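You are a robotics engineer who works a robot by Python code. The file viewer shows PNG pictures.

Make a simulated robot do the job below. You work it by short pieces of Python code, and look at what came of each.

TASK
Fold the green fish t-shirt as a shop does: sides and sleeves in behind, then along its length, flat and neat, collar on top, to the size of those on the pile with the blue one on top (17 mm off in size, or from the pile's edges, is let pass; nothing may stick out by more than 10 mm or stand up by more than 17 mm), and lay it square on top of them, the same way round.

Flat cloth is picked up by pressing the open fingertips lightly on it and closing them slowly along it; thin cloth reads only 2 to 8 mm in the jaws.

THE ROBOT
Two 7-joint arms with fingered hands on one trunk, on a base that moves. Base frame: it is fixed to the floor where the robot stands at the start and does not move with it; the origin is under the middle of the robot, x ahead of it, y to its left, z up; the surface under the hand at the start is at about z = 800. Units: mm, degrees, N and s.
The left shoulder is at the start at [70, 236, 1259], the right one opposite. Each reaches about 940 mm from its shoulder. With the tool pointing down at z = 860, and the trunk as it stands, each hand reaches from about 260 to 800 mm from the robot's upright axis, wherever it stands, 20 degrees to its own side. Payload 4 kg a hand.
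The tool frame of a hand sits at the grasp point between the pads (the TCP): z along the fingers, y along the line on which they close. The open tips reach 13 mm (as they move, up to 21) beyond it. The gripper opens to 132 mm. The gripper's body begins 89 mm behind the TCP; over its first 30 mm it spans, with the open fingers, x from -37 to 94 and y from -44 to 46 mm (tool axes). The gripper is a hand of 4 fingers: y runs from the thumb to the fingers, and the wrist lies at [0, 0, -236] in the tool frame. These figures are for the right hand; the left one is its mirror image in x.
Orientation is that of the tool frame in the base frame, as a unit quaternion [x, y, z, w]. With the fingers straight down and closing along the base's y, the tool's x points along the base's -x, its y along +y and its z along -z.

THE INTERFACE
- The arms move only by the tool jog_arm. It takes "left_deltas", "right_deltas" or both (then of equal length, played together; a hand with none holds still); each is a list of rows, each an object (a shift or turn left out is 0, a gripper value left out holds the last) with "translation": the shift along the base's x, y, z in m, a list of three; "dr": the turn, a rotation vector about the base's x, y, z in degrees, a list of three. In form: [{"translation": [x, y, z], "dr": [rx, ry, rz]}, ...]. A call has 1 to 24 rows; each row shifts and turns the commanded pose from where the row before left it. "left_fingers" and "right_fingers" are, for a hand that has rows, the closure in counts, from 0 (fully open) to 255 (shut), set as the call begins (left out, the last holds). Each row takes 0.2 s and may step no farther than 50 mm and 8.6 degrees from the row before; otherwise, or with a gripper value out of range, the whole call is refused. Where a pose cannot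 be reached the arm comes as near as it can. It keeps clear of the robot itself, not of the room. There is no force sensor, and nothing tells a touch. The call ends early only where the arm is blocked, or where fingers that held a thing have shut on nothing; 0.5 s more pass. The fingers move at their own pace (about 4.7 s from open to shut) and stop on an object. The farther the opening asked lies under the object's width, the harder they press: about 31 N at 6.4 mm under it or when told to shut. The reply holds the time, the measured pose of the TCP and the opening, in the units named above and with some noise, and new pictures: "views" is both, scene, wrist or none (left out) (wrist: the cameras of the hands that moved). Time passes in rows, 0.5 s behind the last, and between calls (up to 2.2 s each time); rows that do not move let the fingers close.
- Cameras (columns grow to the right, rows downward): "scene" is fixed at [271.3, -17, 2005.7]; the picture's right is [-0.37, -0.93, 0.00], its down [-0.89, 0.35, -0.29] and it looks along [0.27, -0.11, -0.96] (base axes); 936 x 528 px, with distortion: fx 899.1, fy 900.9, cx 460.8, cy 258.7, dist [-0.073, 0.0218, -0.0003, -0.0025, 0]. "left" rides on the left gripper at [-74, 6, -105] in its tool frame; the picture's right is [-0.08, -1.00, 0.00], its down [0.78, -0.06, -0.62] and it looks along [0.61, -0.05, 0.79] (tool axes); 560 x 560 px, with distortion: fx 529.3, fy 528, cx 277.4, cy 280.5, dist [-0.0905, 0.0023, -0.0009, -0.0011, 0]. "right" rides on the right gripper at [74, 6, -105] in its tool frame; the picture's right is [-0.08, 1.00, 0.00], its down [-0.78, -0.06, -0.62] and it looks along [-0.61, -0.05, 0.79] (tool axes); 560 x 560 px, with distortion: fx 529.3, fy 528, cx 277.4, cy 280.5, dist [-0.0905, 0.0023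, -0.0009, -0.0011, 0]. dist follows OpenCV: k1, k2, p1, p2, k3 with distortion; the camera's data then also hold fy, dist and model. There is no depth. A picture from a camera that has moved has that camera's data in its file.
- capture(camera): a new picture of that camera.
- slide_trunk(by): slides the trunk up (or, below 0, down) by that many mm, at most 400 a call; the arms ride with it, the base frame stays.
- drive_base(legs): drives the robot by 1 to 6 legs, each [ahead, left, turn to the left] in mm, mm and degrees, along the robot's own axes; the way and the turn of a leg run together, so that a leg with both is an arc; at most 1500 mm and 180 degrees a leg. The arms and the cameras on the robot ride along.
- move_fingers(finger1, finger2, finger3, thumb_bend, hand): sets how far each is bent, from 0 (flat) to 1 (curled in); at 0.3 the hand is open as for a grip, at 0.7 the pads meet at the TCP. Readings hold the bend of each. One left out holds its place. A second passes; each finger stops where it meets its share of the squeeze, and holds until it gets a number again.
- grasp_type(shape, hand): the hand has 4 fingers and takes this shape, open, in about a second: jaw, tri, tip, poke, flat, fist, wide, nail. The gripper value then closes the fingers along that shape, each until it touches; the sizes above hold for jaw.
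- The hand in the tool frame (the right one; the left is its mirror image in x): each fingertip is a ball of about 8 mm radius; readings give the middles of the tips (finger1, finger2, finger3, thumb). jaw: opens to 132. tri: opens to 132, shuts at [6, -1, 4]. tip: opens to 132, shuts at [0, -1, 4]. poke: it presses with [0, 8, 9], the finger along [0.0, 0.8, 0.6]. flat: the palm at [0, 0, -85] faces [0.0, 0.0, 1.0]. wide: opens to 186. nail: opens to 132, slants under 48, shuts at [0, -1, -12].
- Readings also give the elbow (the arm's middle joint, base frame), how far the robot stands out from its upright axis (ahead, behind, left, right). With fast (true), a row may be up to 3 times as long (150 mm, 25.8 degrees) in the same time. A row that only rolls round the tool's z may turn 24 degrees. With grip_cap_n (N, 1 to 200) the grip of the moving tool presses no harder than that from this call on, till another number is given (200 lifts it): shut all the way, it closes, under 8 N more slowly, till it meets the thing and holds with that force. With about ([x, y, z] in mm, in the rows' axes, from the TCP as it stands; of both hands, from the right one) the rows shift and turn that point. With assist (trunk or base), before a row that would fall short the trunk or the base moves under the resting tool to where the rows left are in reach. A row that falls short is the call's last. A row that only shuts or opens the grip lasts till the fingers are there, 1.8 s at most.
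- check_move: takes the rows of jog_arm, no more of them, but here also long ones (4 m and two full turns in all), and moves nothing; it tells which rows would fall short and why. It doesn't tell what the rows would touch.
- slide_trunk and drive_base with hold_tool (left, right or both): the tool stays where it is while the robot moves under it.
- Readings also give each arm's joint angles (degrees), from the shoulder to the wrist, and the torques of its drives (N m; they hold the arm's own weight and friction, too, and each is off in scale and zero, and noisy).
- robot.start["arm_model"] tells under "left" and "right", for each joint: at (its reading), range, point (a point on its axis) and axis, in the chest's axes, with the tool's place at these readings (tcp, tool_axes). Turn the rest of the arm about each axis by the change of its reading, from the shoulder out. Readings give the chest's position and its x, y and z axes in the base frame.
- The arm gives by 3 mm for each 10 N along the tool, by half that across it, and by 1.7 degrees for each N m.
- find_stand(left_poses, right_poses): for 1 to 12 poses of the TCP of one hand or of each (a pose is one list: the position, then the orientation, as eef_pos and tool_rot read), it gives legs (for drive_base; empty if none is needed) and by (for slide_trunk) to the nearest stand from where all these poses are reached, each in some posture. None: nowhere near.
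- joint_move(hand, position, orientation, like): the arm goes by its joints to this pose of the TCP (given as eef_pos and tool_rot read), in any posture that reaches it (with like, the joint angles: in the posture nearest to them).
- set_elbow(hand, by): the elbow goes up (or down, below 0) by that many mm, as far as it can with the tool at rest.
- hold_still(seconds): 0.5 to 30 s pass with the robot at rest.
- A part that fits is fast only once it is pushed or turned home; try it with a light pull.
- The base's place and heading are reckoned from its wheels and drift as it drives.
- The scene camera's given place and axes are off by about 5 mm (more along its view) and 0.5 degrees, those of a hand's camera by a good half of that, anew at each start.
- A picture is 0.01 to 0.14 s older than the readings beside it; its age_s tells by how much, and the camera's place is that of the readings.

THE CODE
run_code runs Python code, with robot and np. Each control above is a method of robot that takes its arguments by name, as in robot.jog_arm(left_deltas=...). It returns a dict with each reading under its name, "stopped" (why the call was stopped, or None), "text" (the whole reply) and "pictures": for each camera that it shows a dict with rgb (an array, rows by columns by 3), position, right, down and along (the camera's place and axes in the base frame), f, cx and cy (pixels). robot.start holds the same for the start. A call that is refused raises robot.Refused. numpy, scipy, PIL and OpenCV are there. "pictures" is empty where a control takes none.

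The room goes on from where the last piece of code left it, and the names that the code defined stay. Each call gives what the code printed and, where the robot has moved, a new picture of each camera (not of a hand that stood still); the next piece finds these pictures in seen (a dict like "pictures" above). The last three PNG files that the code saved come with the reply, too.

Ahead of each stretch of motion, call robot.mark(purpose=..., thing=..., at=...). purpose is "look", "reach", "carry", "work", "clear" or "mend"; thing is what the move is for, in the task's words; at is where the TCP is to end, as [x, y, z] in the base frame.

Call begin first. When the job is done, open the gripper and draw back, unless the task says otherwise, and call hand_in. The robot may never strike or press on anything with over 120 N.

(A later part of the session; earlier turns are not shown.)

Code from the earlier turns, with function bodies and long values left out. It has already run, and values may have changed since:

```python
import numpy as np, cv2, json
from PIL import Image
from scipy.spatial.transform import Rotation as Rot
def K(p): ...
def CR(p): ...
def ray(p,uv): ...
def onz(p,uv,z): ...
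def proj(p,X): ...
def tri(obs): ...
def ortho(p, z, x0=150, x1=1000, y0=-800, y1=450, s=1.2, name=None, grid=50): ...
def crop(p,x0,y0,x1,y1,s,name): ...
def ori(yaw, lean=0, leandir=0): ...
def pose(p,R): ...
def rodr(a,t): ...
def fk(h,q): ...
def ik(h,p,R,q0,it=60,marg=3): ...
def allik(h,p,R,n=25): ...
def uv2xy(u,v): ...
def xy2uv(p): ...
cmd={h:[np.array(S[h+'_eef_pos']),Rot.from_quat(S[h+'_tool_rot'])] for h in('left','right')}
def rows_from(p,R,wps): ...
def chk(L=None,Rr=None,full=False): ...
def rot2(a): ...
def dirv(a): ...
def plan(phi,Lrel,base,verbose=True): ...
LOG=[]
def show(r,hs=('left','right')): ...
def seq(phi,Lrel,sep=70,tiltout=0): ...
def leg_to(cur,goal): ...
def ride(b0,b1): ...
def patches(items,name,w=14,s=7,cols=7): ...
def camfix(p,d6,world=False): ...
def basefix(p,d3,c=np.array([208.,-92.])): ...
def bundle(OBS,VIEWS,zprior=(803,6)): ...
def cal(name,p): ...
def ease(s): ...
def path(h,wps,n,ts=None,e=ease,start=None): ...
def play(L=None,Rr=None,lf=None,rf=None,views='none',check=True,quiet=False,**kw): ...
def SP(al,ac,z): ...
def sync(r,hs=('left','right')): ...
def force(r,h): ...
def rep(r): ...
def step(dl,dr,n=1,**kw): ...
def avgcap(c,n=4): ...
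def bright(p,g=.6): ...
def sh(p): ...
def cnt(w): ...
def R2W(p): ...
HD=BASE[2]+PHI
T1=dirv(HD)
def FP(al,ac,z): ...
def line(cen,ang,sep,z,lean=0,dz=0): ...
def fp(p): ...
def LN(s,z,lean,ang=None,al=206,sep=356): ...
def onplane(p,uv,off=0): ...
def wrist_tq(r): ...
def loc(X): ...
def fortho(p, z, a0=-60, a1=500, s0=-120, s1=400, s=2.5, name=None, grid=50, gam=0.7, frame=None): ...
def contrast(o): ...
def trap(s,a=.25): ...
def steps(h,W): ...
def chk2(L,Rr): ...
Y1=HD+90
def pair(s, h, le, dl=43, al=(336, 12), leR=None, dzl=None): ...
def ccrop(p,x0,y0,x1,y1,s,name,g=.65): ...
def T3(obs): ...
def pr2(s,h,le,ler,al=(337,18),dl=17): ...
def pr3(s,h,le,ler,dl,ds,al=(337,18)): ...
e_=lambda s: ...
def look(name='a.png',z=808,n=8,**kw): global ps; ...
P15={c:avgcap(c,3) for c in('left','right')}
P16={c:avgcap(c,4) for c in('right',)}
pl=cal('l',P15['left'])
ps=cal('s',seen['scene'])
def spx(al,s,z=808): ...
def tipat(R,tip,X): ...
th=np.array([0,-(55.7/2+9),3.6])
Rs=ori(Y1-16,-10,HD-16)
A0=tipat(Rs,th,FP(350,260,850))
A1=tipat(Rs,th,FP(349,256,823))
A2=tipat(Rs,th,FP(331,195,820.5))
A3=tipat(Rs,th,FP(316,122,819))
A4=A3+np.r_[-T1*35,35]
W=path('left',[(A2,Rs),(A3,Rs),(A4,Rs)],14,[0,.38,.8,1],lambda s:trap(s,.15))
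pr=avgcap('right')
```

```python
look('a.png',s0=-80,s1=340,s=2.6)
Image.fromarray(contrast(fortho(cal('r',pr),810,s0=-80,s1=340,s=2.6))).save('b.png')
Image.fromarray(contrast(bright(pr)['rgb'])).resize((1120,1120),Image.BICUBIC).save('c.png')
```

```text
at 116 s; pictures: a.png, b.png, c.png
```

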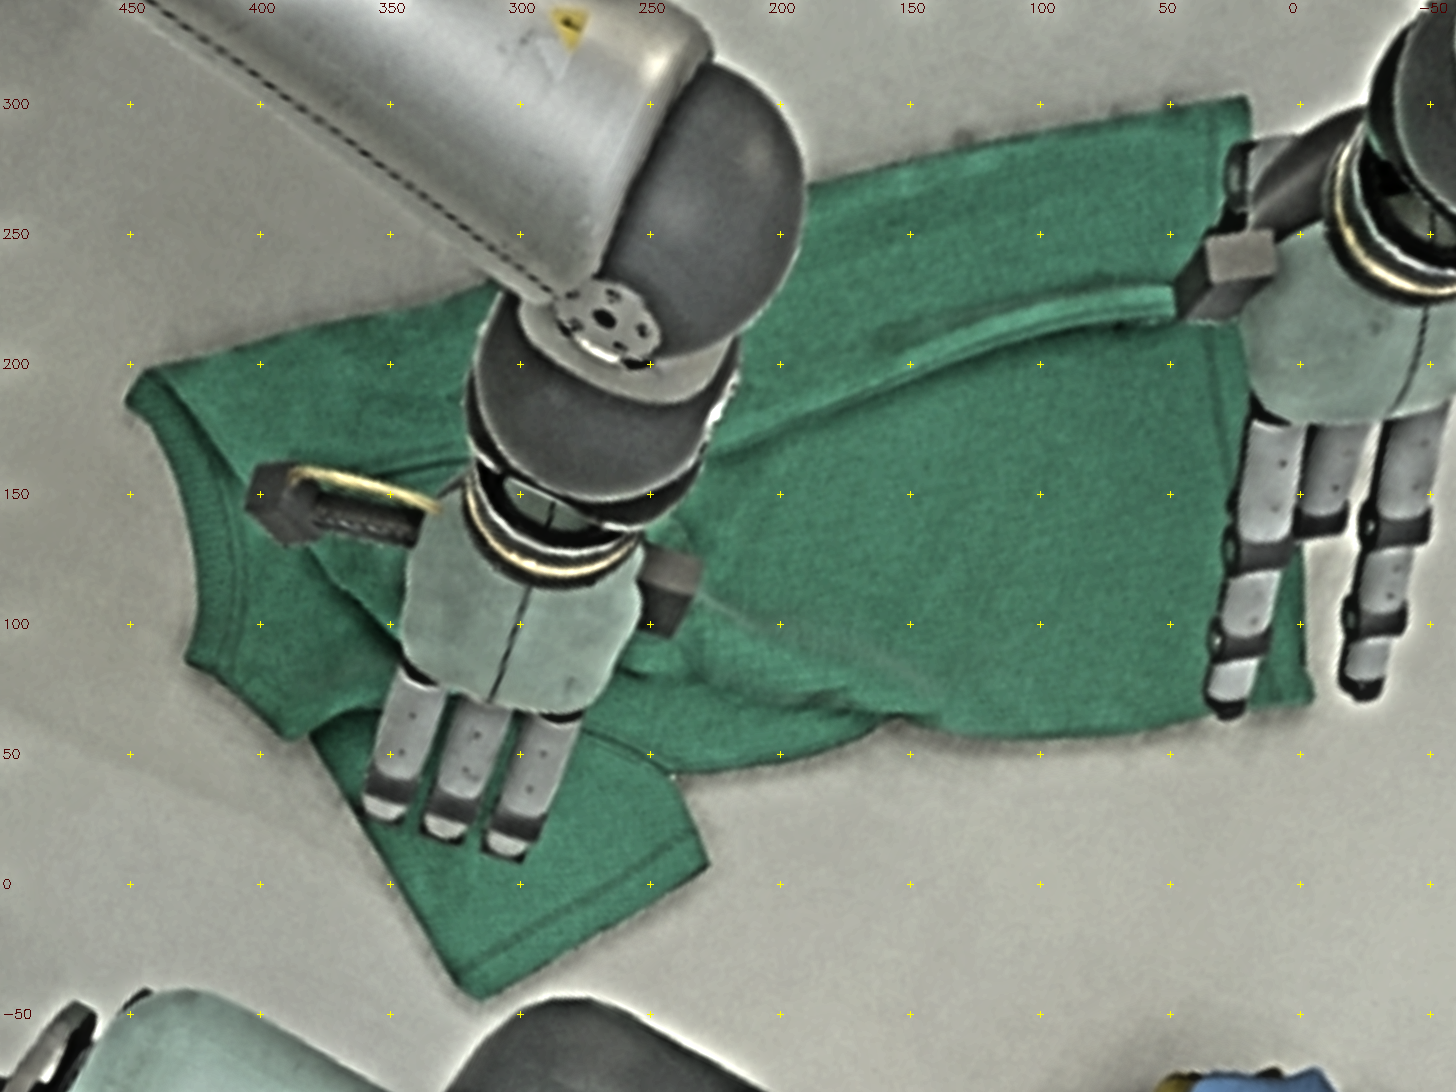

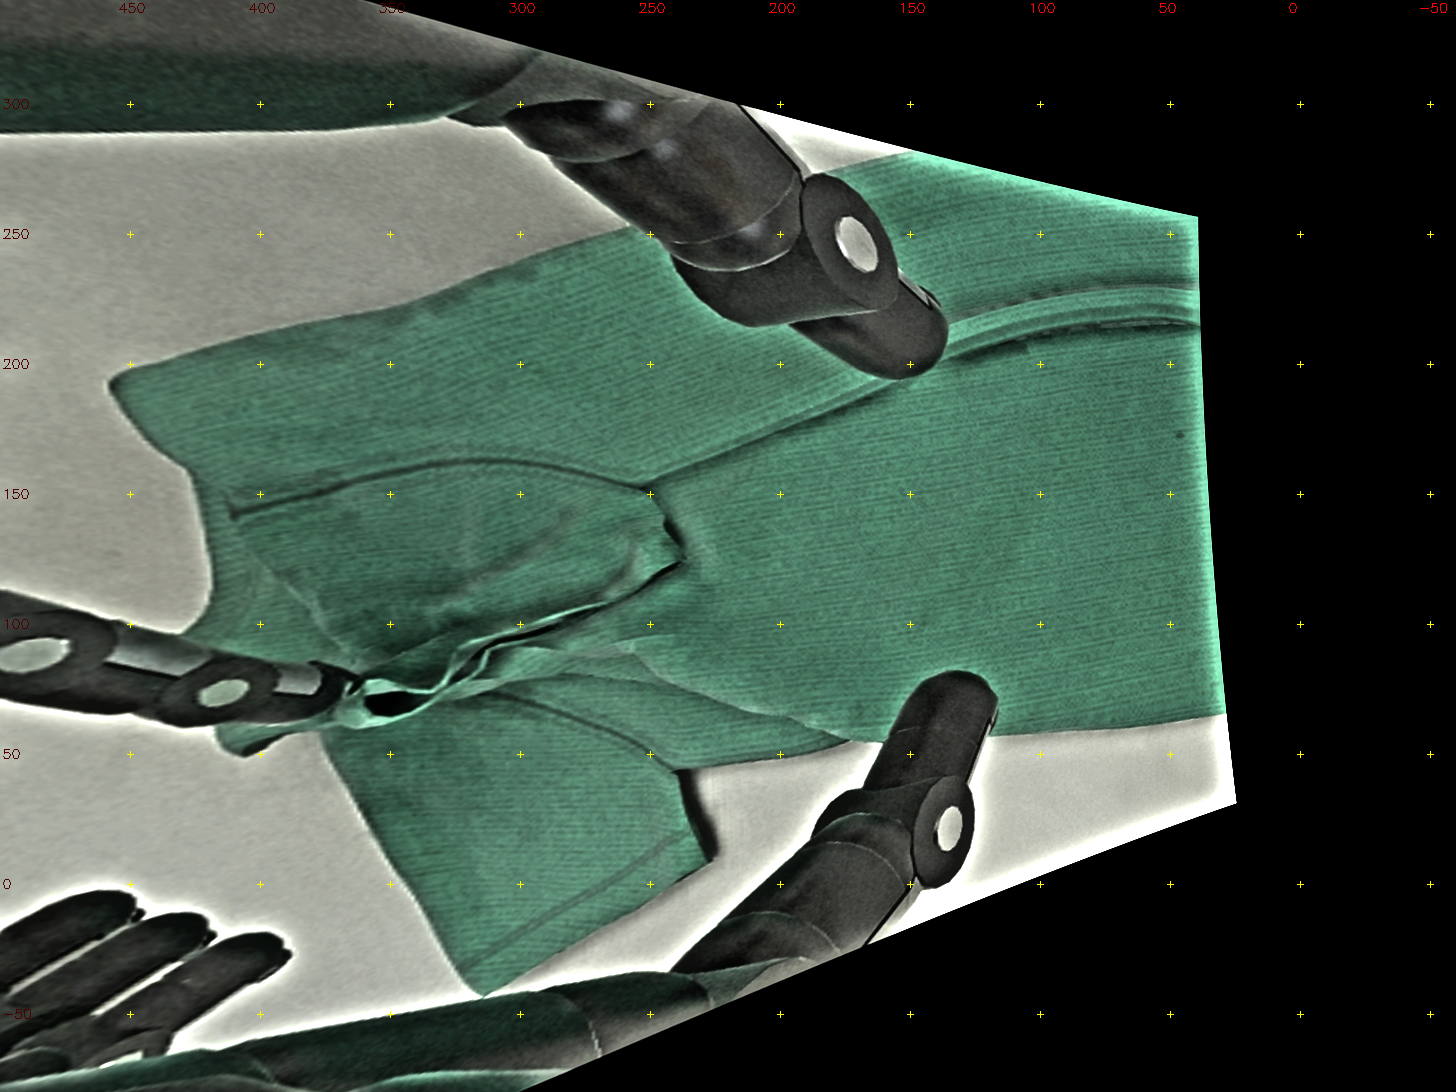

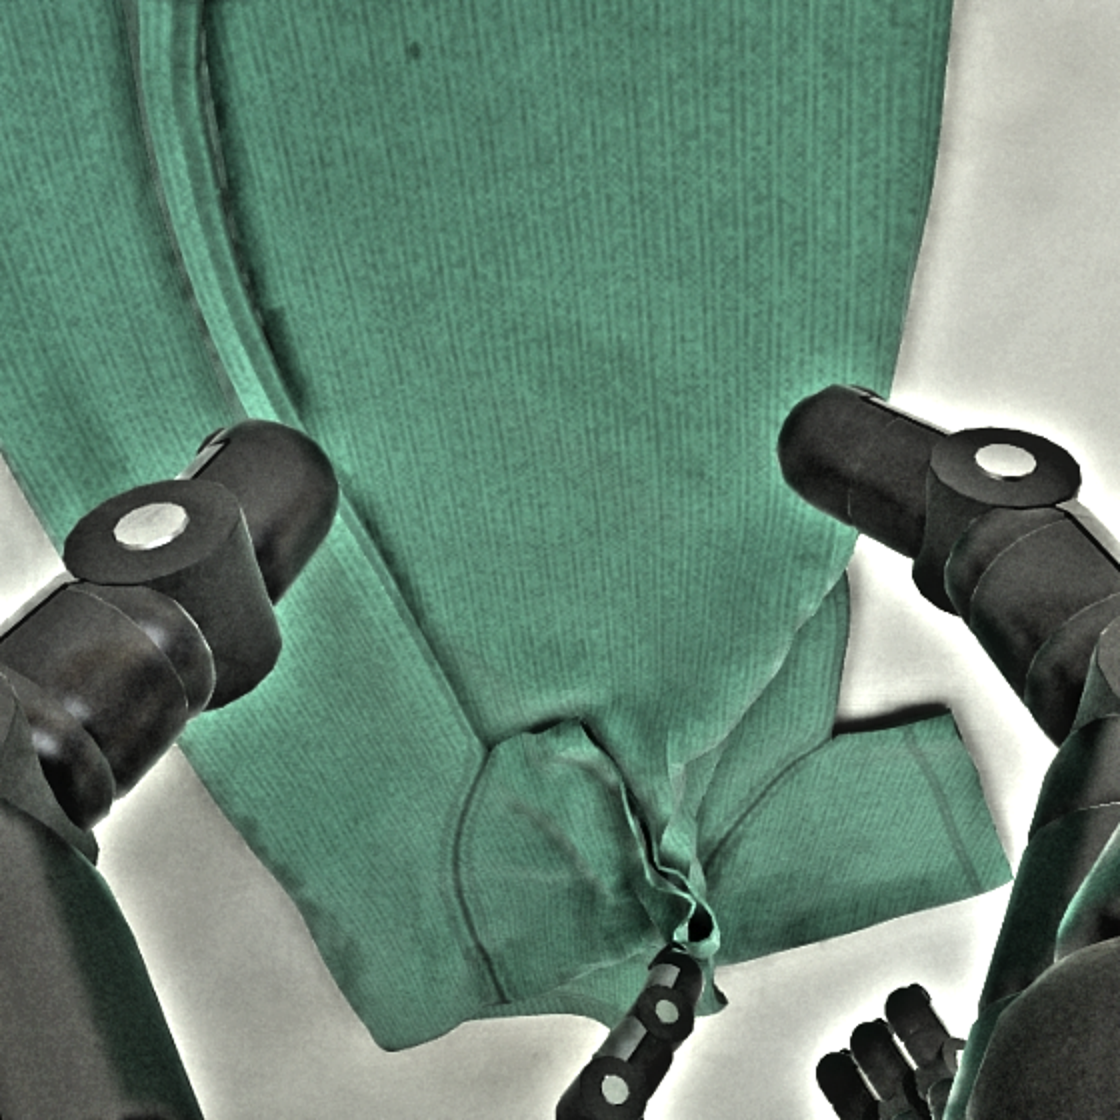

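```python
P17={c:avgcap(c,5) for c in('left','right')}
pl=cal('l',P17['left']);pr=cal('r',P17['right'])
ccrop(P17['left'],280,80,540,460,3.4,'a.png',g=.55);ccrop(P17['right'],270,340,400,520,7,'b.png')
r_=LOG[-1];Rl=Rot.from_quat(r_['left_tool_rot'])
for t_ in r_['left_fingertips']:
    X=np.array(r_['left_eef_pos'])+Rl.apply(t_);print(fp(X),X[2].round(1),proj(pr,X).round(0))
for uvp in[(348,463),(352,475),(336,467),(345,448),(326,438),(310,392),(290,360)]:
    print(uvp,[(fp(onz(pr,uvp,z)).tolist(),proj(pl,onz(pr,uvp,z))[0].round(0).tolist()) for z in(820,830,840,850)])
```

```text
[356.3  24.5] 864.4 [[418. 536.]]
[335.6  17.4] 865.6 [[436. 524.]]
[312.8  10.6] 864.6 [[455. 506.]]
[313.7  87.7] 853.3 [[337. 489.]]
(348, 463) [([334.0, 73.9], [373.0, 129.0]), ([318.6, 77.2], [390.0, 193.0]), ([303.2, 80.5], [406.0, 257.0]), ([287.9, 83.9], [422.0, 321.0])]
(352, 475) [([349.9, 68.4], [346.0, 75.0]), ([333.8, 72.0], [365.0, 144.0]), ([317.7, 75.6], [384.0, 214.0]), ([301.6, 79.1], [402.0, 283.0])]
(336, 467) [([339.7, 82.0], [401.0, 106.0]), ([324.1, 84.9], [417.0, 172.0]), ([308.4, 87.9], [432.0, 240.0]), ([292.8, 90.8], [447.0, 307.0])]
(345, 448) [([315.2, 78.9], [396.0, 187.0]), ([300.7, 82.0], [411.0, 245.0]), ([286.2, 85.1], [425.0, 303.0]), ([271.7, 88.2], [439.0, 361.0])]
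(326, 438) [([304.0, 93.9], [448.0, 215.0]), ([290.0, 96.3], [460.0, 271.0]), ([276.0, 98.7], [472.0, 327.0]), ([262.0, 101.1], [482.0, 383.0])]
(310, 392) [([255.9, 110.0], [497.0, 330.0]), ([244.1, 111.7], [505.0, 374.0]), ([232.2, 113.4], [512.0, 418.0]), ([220.4, 115.0], [519.0, 463.0])]
(290, 360) [([227.4, 124.9], [534.0, 384.0]), ([216.9, 125.9], [539.0, 423.0]), ([206.4, 126.9], [544.0, 462.0]), ([195.9, 127.9], [549.0, 501.0])]
at 116 s; pictures: a.png, b.png
```

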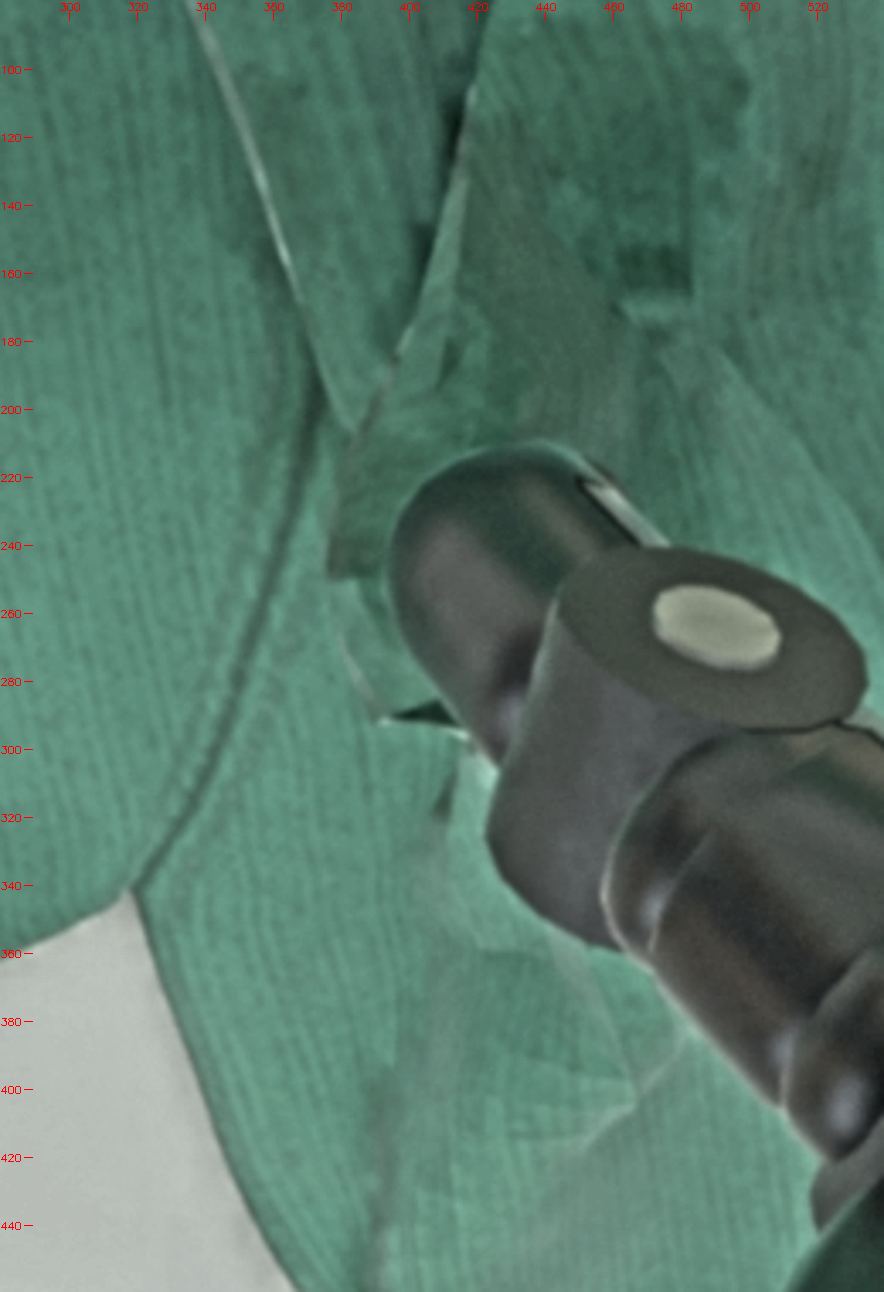

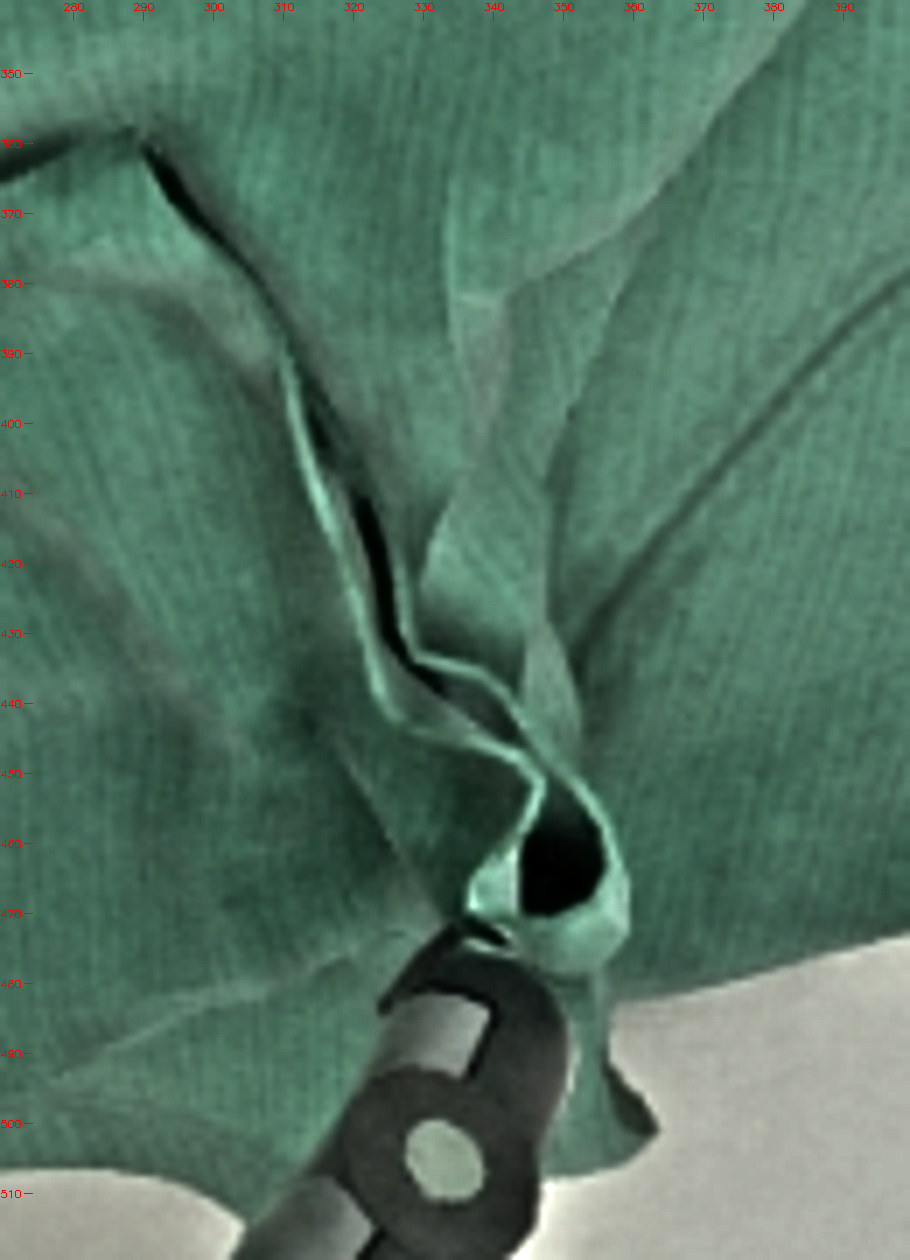

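```python
Rp=ori(Y1+18)
W=path('left',[(FP(316,82,872),ori(Y1+6,-3,HD)),(FP(316,83,866),Rp),(FP(316,83,839),Rp)],12,[0,.45,.7,1],trap);print(steps('left',W))
robot.mark(purpose='mend',thing='green fish t-shirt',at=FP(316,83,839).tolist())
r=play(W,None,lf=cnt(30))
pr=avgcap('right');ccrop(pr,220,340,460,560,4.5,'a.png');ccrop(avgcap('left'),130,60,460,460,3,'b.png',g=.55)
```

```text
(9, np.float64(6.9))
t 118.9 stopped None base [208.3, -91.6, -25.7] chest [213.2, -92.8, 1254.8]
  left [618.7, -133.1, 838.0] dcmd [-0.9 -0.5 -1. ] [-0.1  0.1 -0. ] w 31.4 q [95.0, 32.2, -117.3, 123.8, -66.9, -10.0, 46.5] elbow uv [628. 372.] 1267.1
  right [695.1, -373.4, 930.6] dcmd [0.2 0.2 0.6] [-0.2 -0.   0.2] w 56.0 q [104.5, 11.2, -114.2, 85.5, -69.9, 15.5, -54.1] elbow uv [ 621. -301.] 1329.1
at 119 s; pictures: scene, left, a.png, b.png
```

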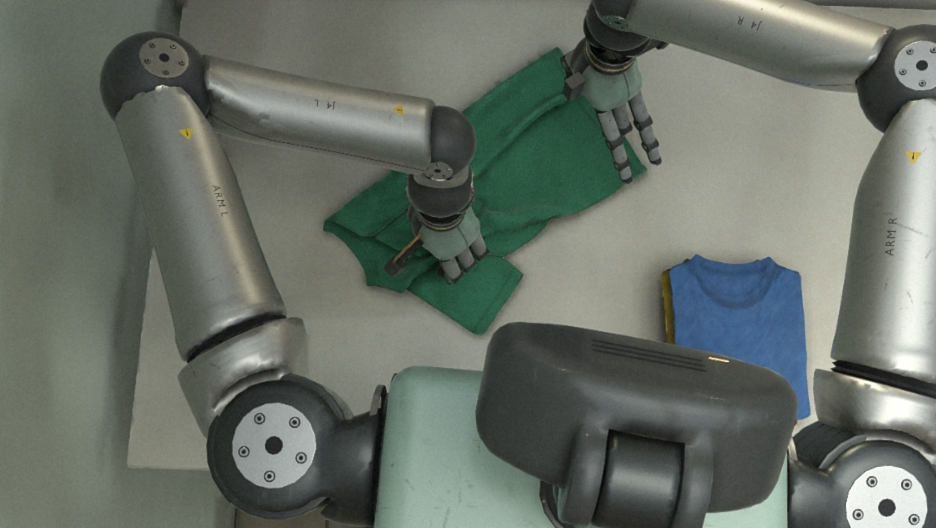

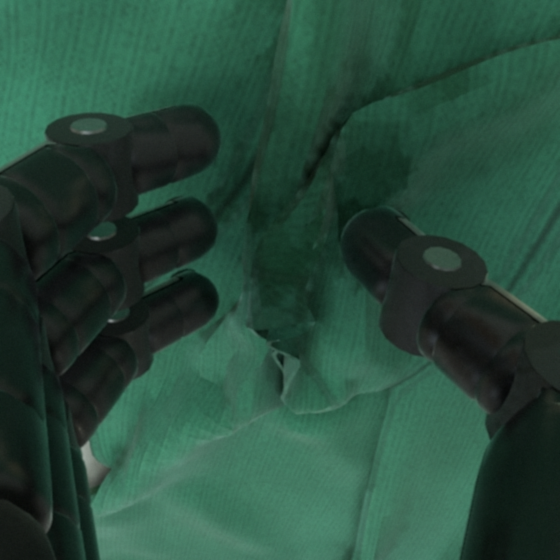

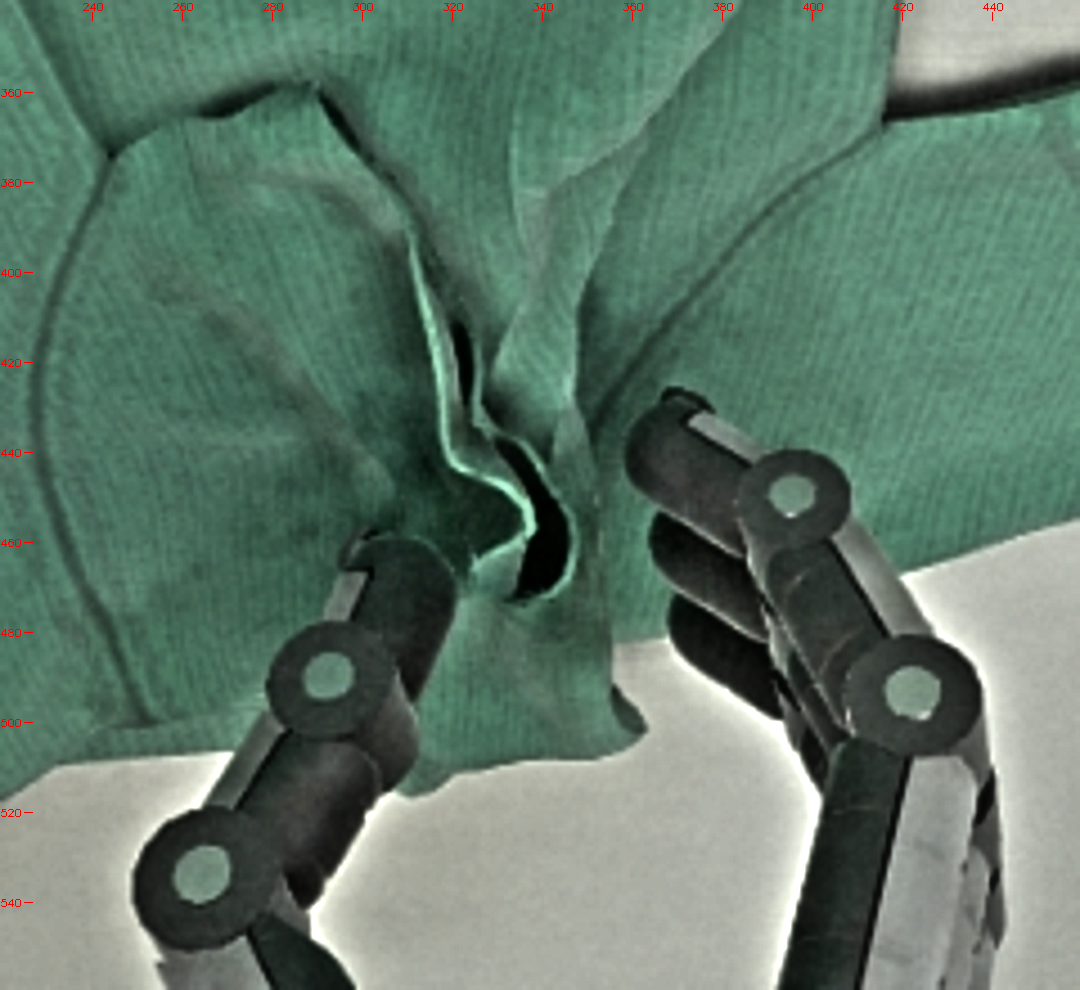

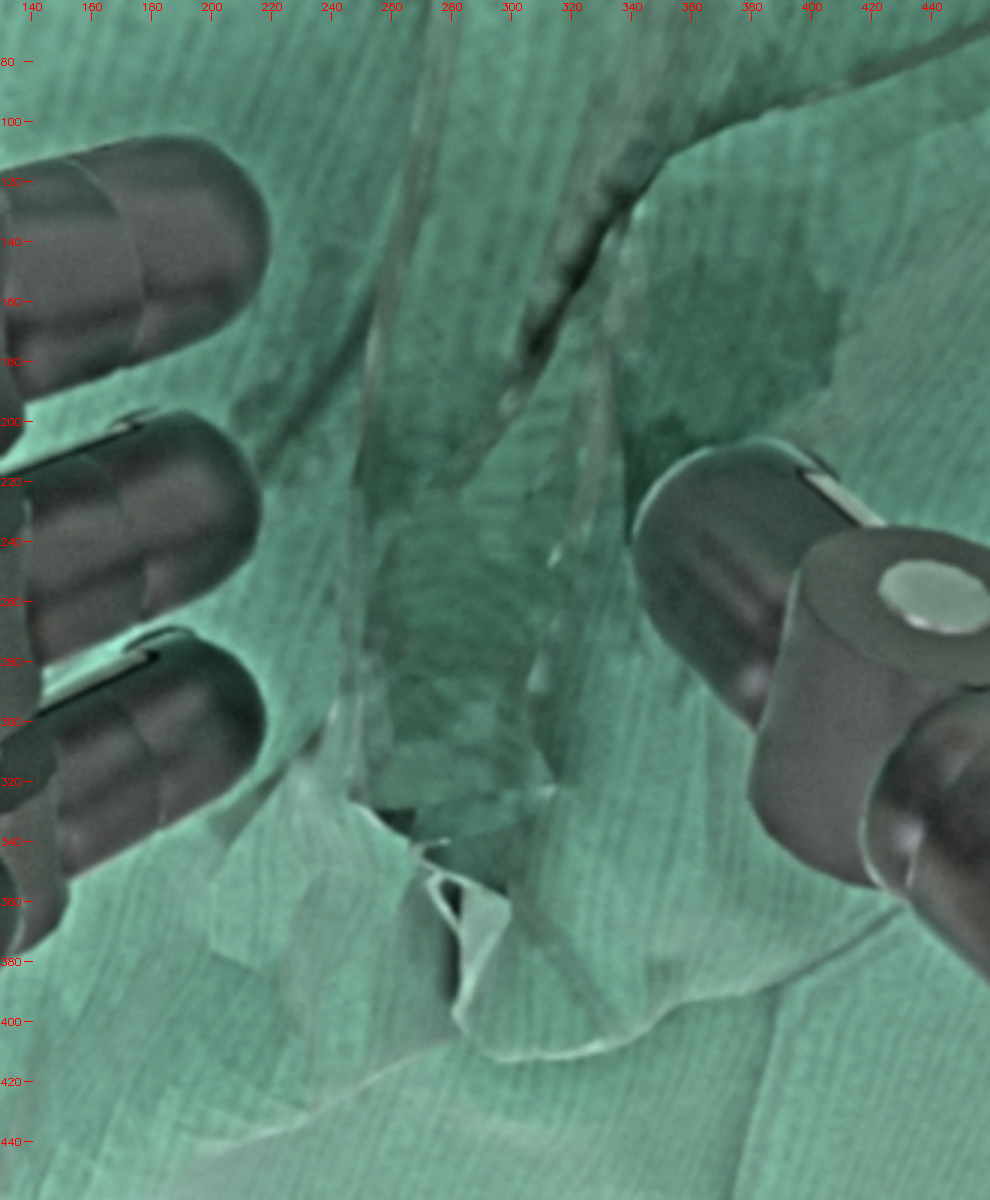

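```python
dv=-dirv(HD+90+18)*6
p1=cmd['left'][0]+np.r_[dv,0]
r=play([(p1,Rp)]*8,None,lf=255,grip_cap_n=10);print(r['left_fingertips'])
pr=avgcap('right');ccrop(pr,220,340,460,560,4.5,'a.png')
```

```text
t 120.9 stopped None base [208.3, -91.6, -25.7] chest [213.3, -92.9, 1254.8]
  left [620.9, -139.0, 838.7] dcmd [-1.  -0.9 -0.3] [-0.1  0.1 -0. ] w 0.0 q [94.9, 31.5, -116.9, 122.9, -67.0, -9.5, 46.4] elbow uv [629. 367.] 1266.9
  right [695.1, -373.5, 930.6] dcmd [0.2 0.1 0.6] [-0.2 -0.   0.2] w 56.0 q [104.5, 11.2, -114.2, 85.5, -69.9, 15.5, -54.1] elbow uv [ 621. -301.] 1329.1
[[-22.8, 0.8, 4.5], [-0.3, 7.3, 6.9], [23.4, -0.3, 6.5], [0.0, -10.7, 4.7]]
at 122 s; pictures: scene, left, a.png
```

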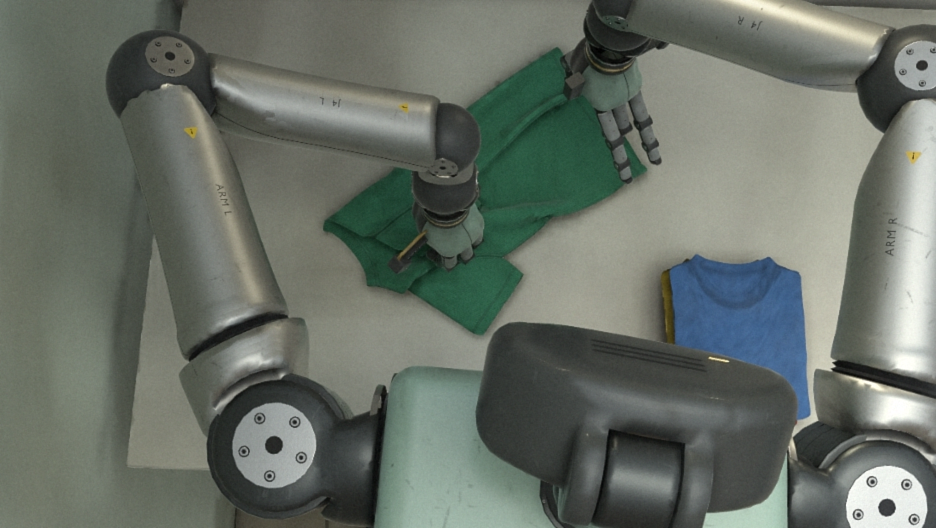

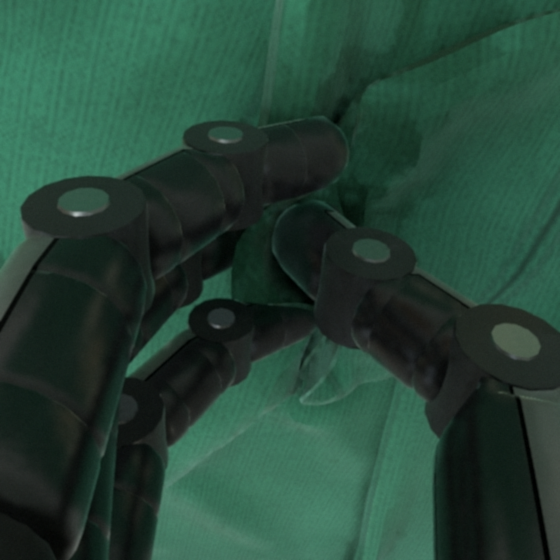

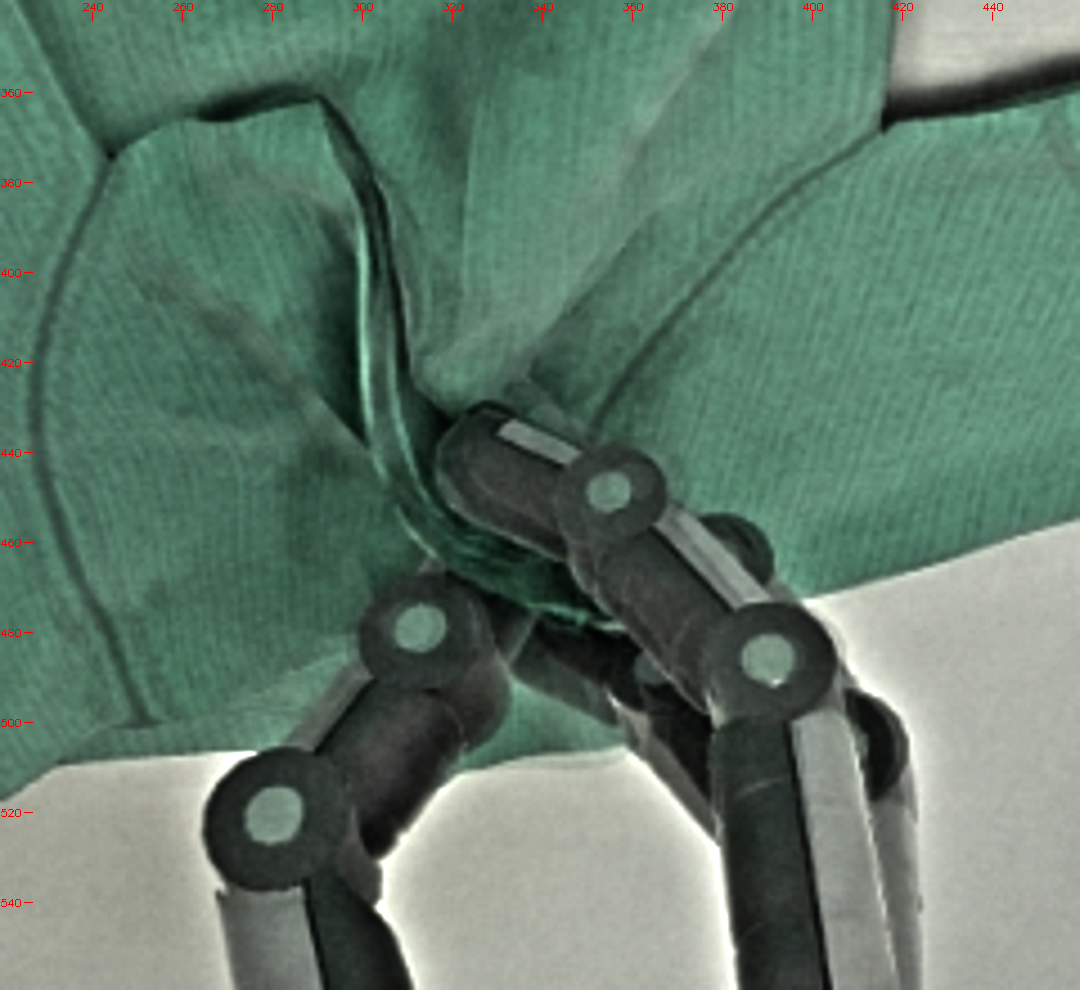

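```python
Oc=np.array([439.5,135.5]);cp=np.array([.975,-.222]);tp=np.array([.222,.975])
def PP(al,ac,z): q=Oc+cp*al+tp*ac;return FP(q[0],q[1],z)
W=path('left',[(PP(-115,-45,885),Rp),(PP(-112,30,930),Rp),(PP(-110,116,938),Rp)],12,[0,.25,.62,1]);print(steps('left',W))
robot.mark(purpose='mend',thing='green fish t-shirt',at=PP(-110,-60,832).tolist())
r=play(W,None);print(r['left_fingertips'])
look('a.png',s0=-80,s1=340,s=2.6)
pr=avgcap('right');Image.fromarray(contrast(bright(pr)['rgb'])).resize((1120,1120),Image.BICUBIC).save('c.png')
```

```text
(31, np.float64(0.0))
t 124.4 stopped None base [208.3, -91.6, -25.7] chest [213.8, -92.5, 1254.0]
  left [805.1, -76.5, 937.4] dcmd [-0.8 -0.  -0.6] [ 0.3  0.1 -0. ] w 0.0 q [108.3, 44.5, -116.8, 101.9, -74.1, 9.7, 13.6] elbow uv [580. 436.] 1325.2
  right [695.4, -373.1, 930.6] dcmd [0.5 0.5 0.6] [-0.3  0.1  0.2] w 56.0 q [104.6, 11.3, -114.2, 85.6, -70.0, 15.5, -54.0] elbow uv [ 621. -301.] 1329.1
[[-23.5, -5.7, 3.1], [-0.3, 10.5, 7.1], [23.4, -4.8, 2.7], [-0.5, -7.1, 3.3]]
at 125 s; pictures: scene, left, a.png, c.png
```

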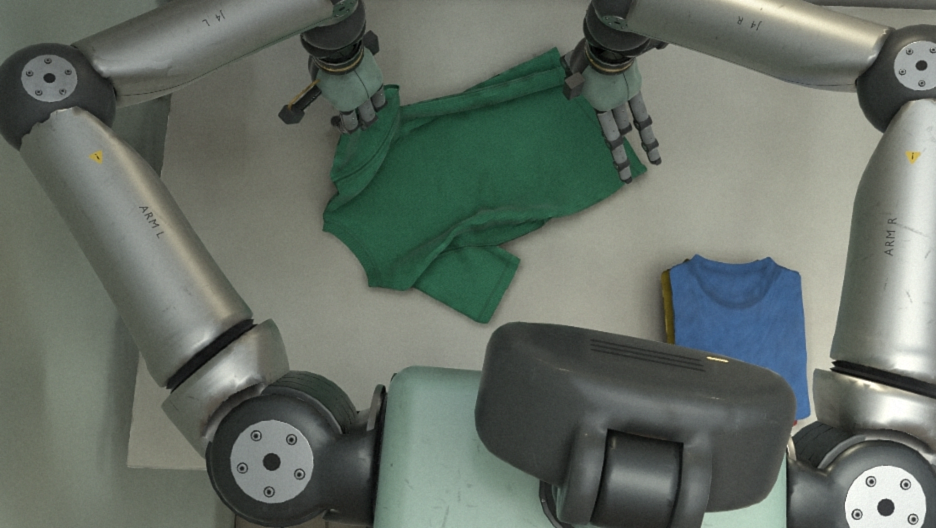

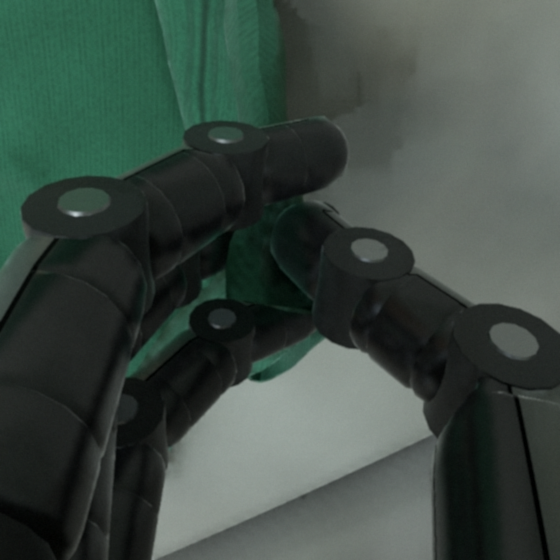

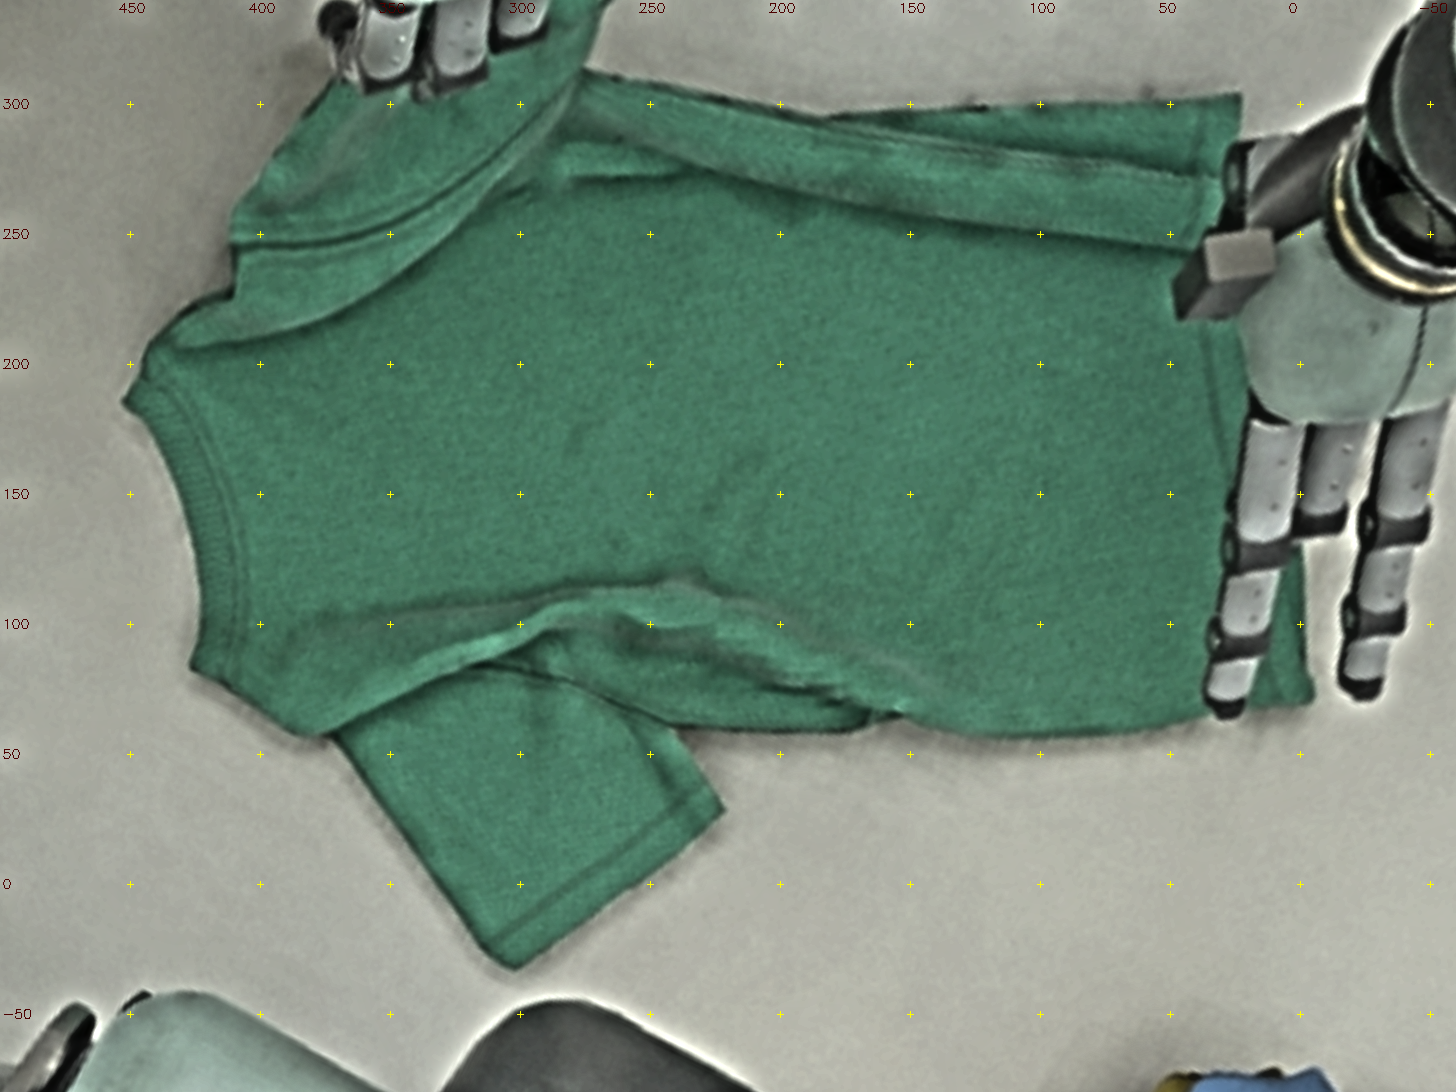

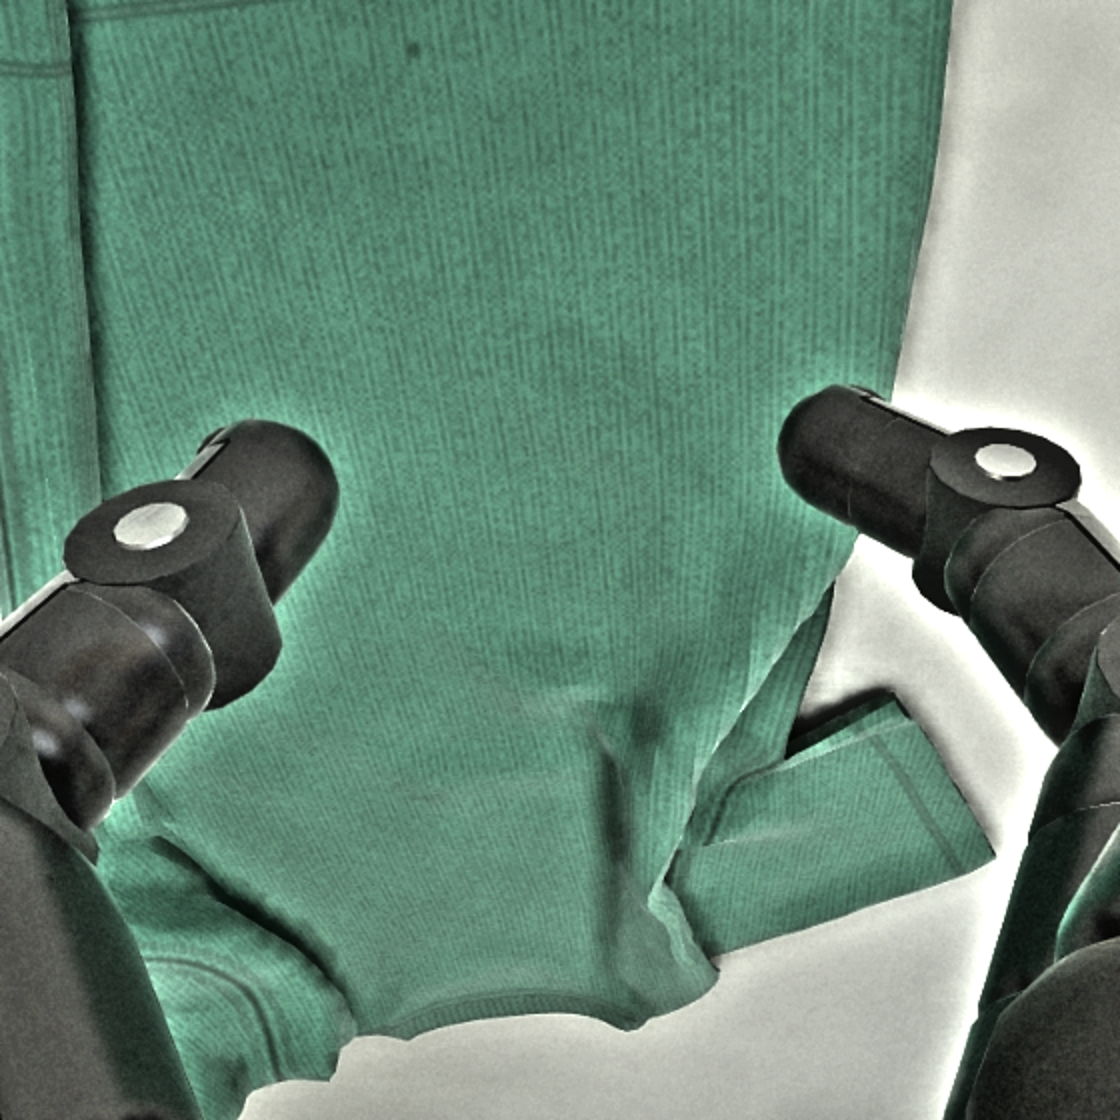

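```python
W=path('left',[(PP(-150,178,893),Rp)],6)
r=play(W,None);print(r['left_fingertips'])
look('a.png',s0=-50,s1=400,s=2.6)
```

```text
t 126.4 stopped None base [208.3, -91.6, -25.7] chest [214.1, -92.9, 1253.7]
  left [876.4, -96.6, 892.4] dcmd [-0.6 -0.2 -0.6] [ 0.3  0.2 -0. ] w 0.0 q [102.3, 35.4, -120.8, 80.6, -68.4, 13.6, 3.0] elbow uv [615. 390.] 1301.9
  right [695.3, -373.2, 930.6] dcmd [0.4 0.4 0.6] [-0.3  0.1  0.2] w 56.0 q [104.7, 11.3, -114.1, 85.7, -70.0, 15.5, -54.0] elbow uv [ 620. -302.] 1328.9
[[-23.5, -5.7, 3.1], [-0.3, 10.5, 7.1], [23.4, -4.8, 2.7], [-0.5, -7.1, 3.3]]
at 127 s; pictures: scene, left, a.png
```

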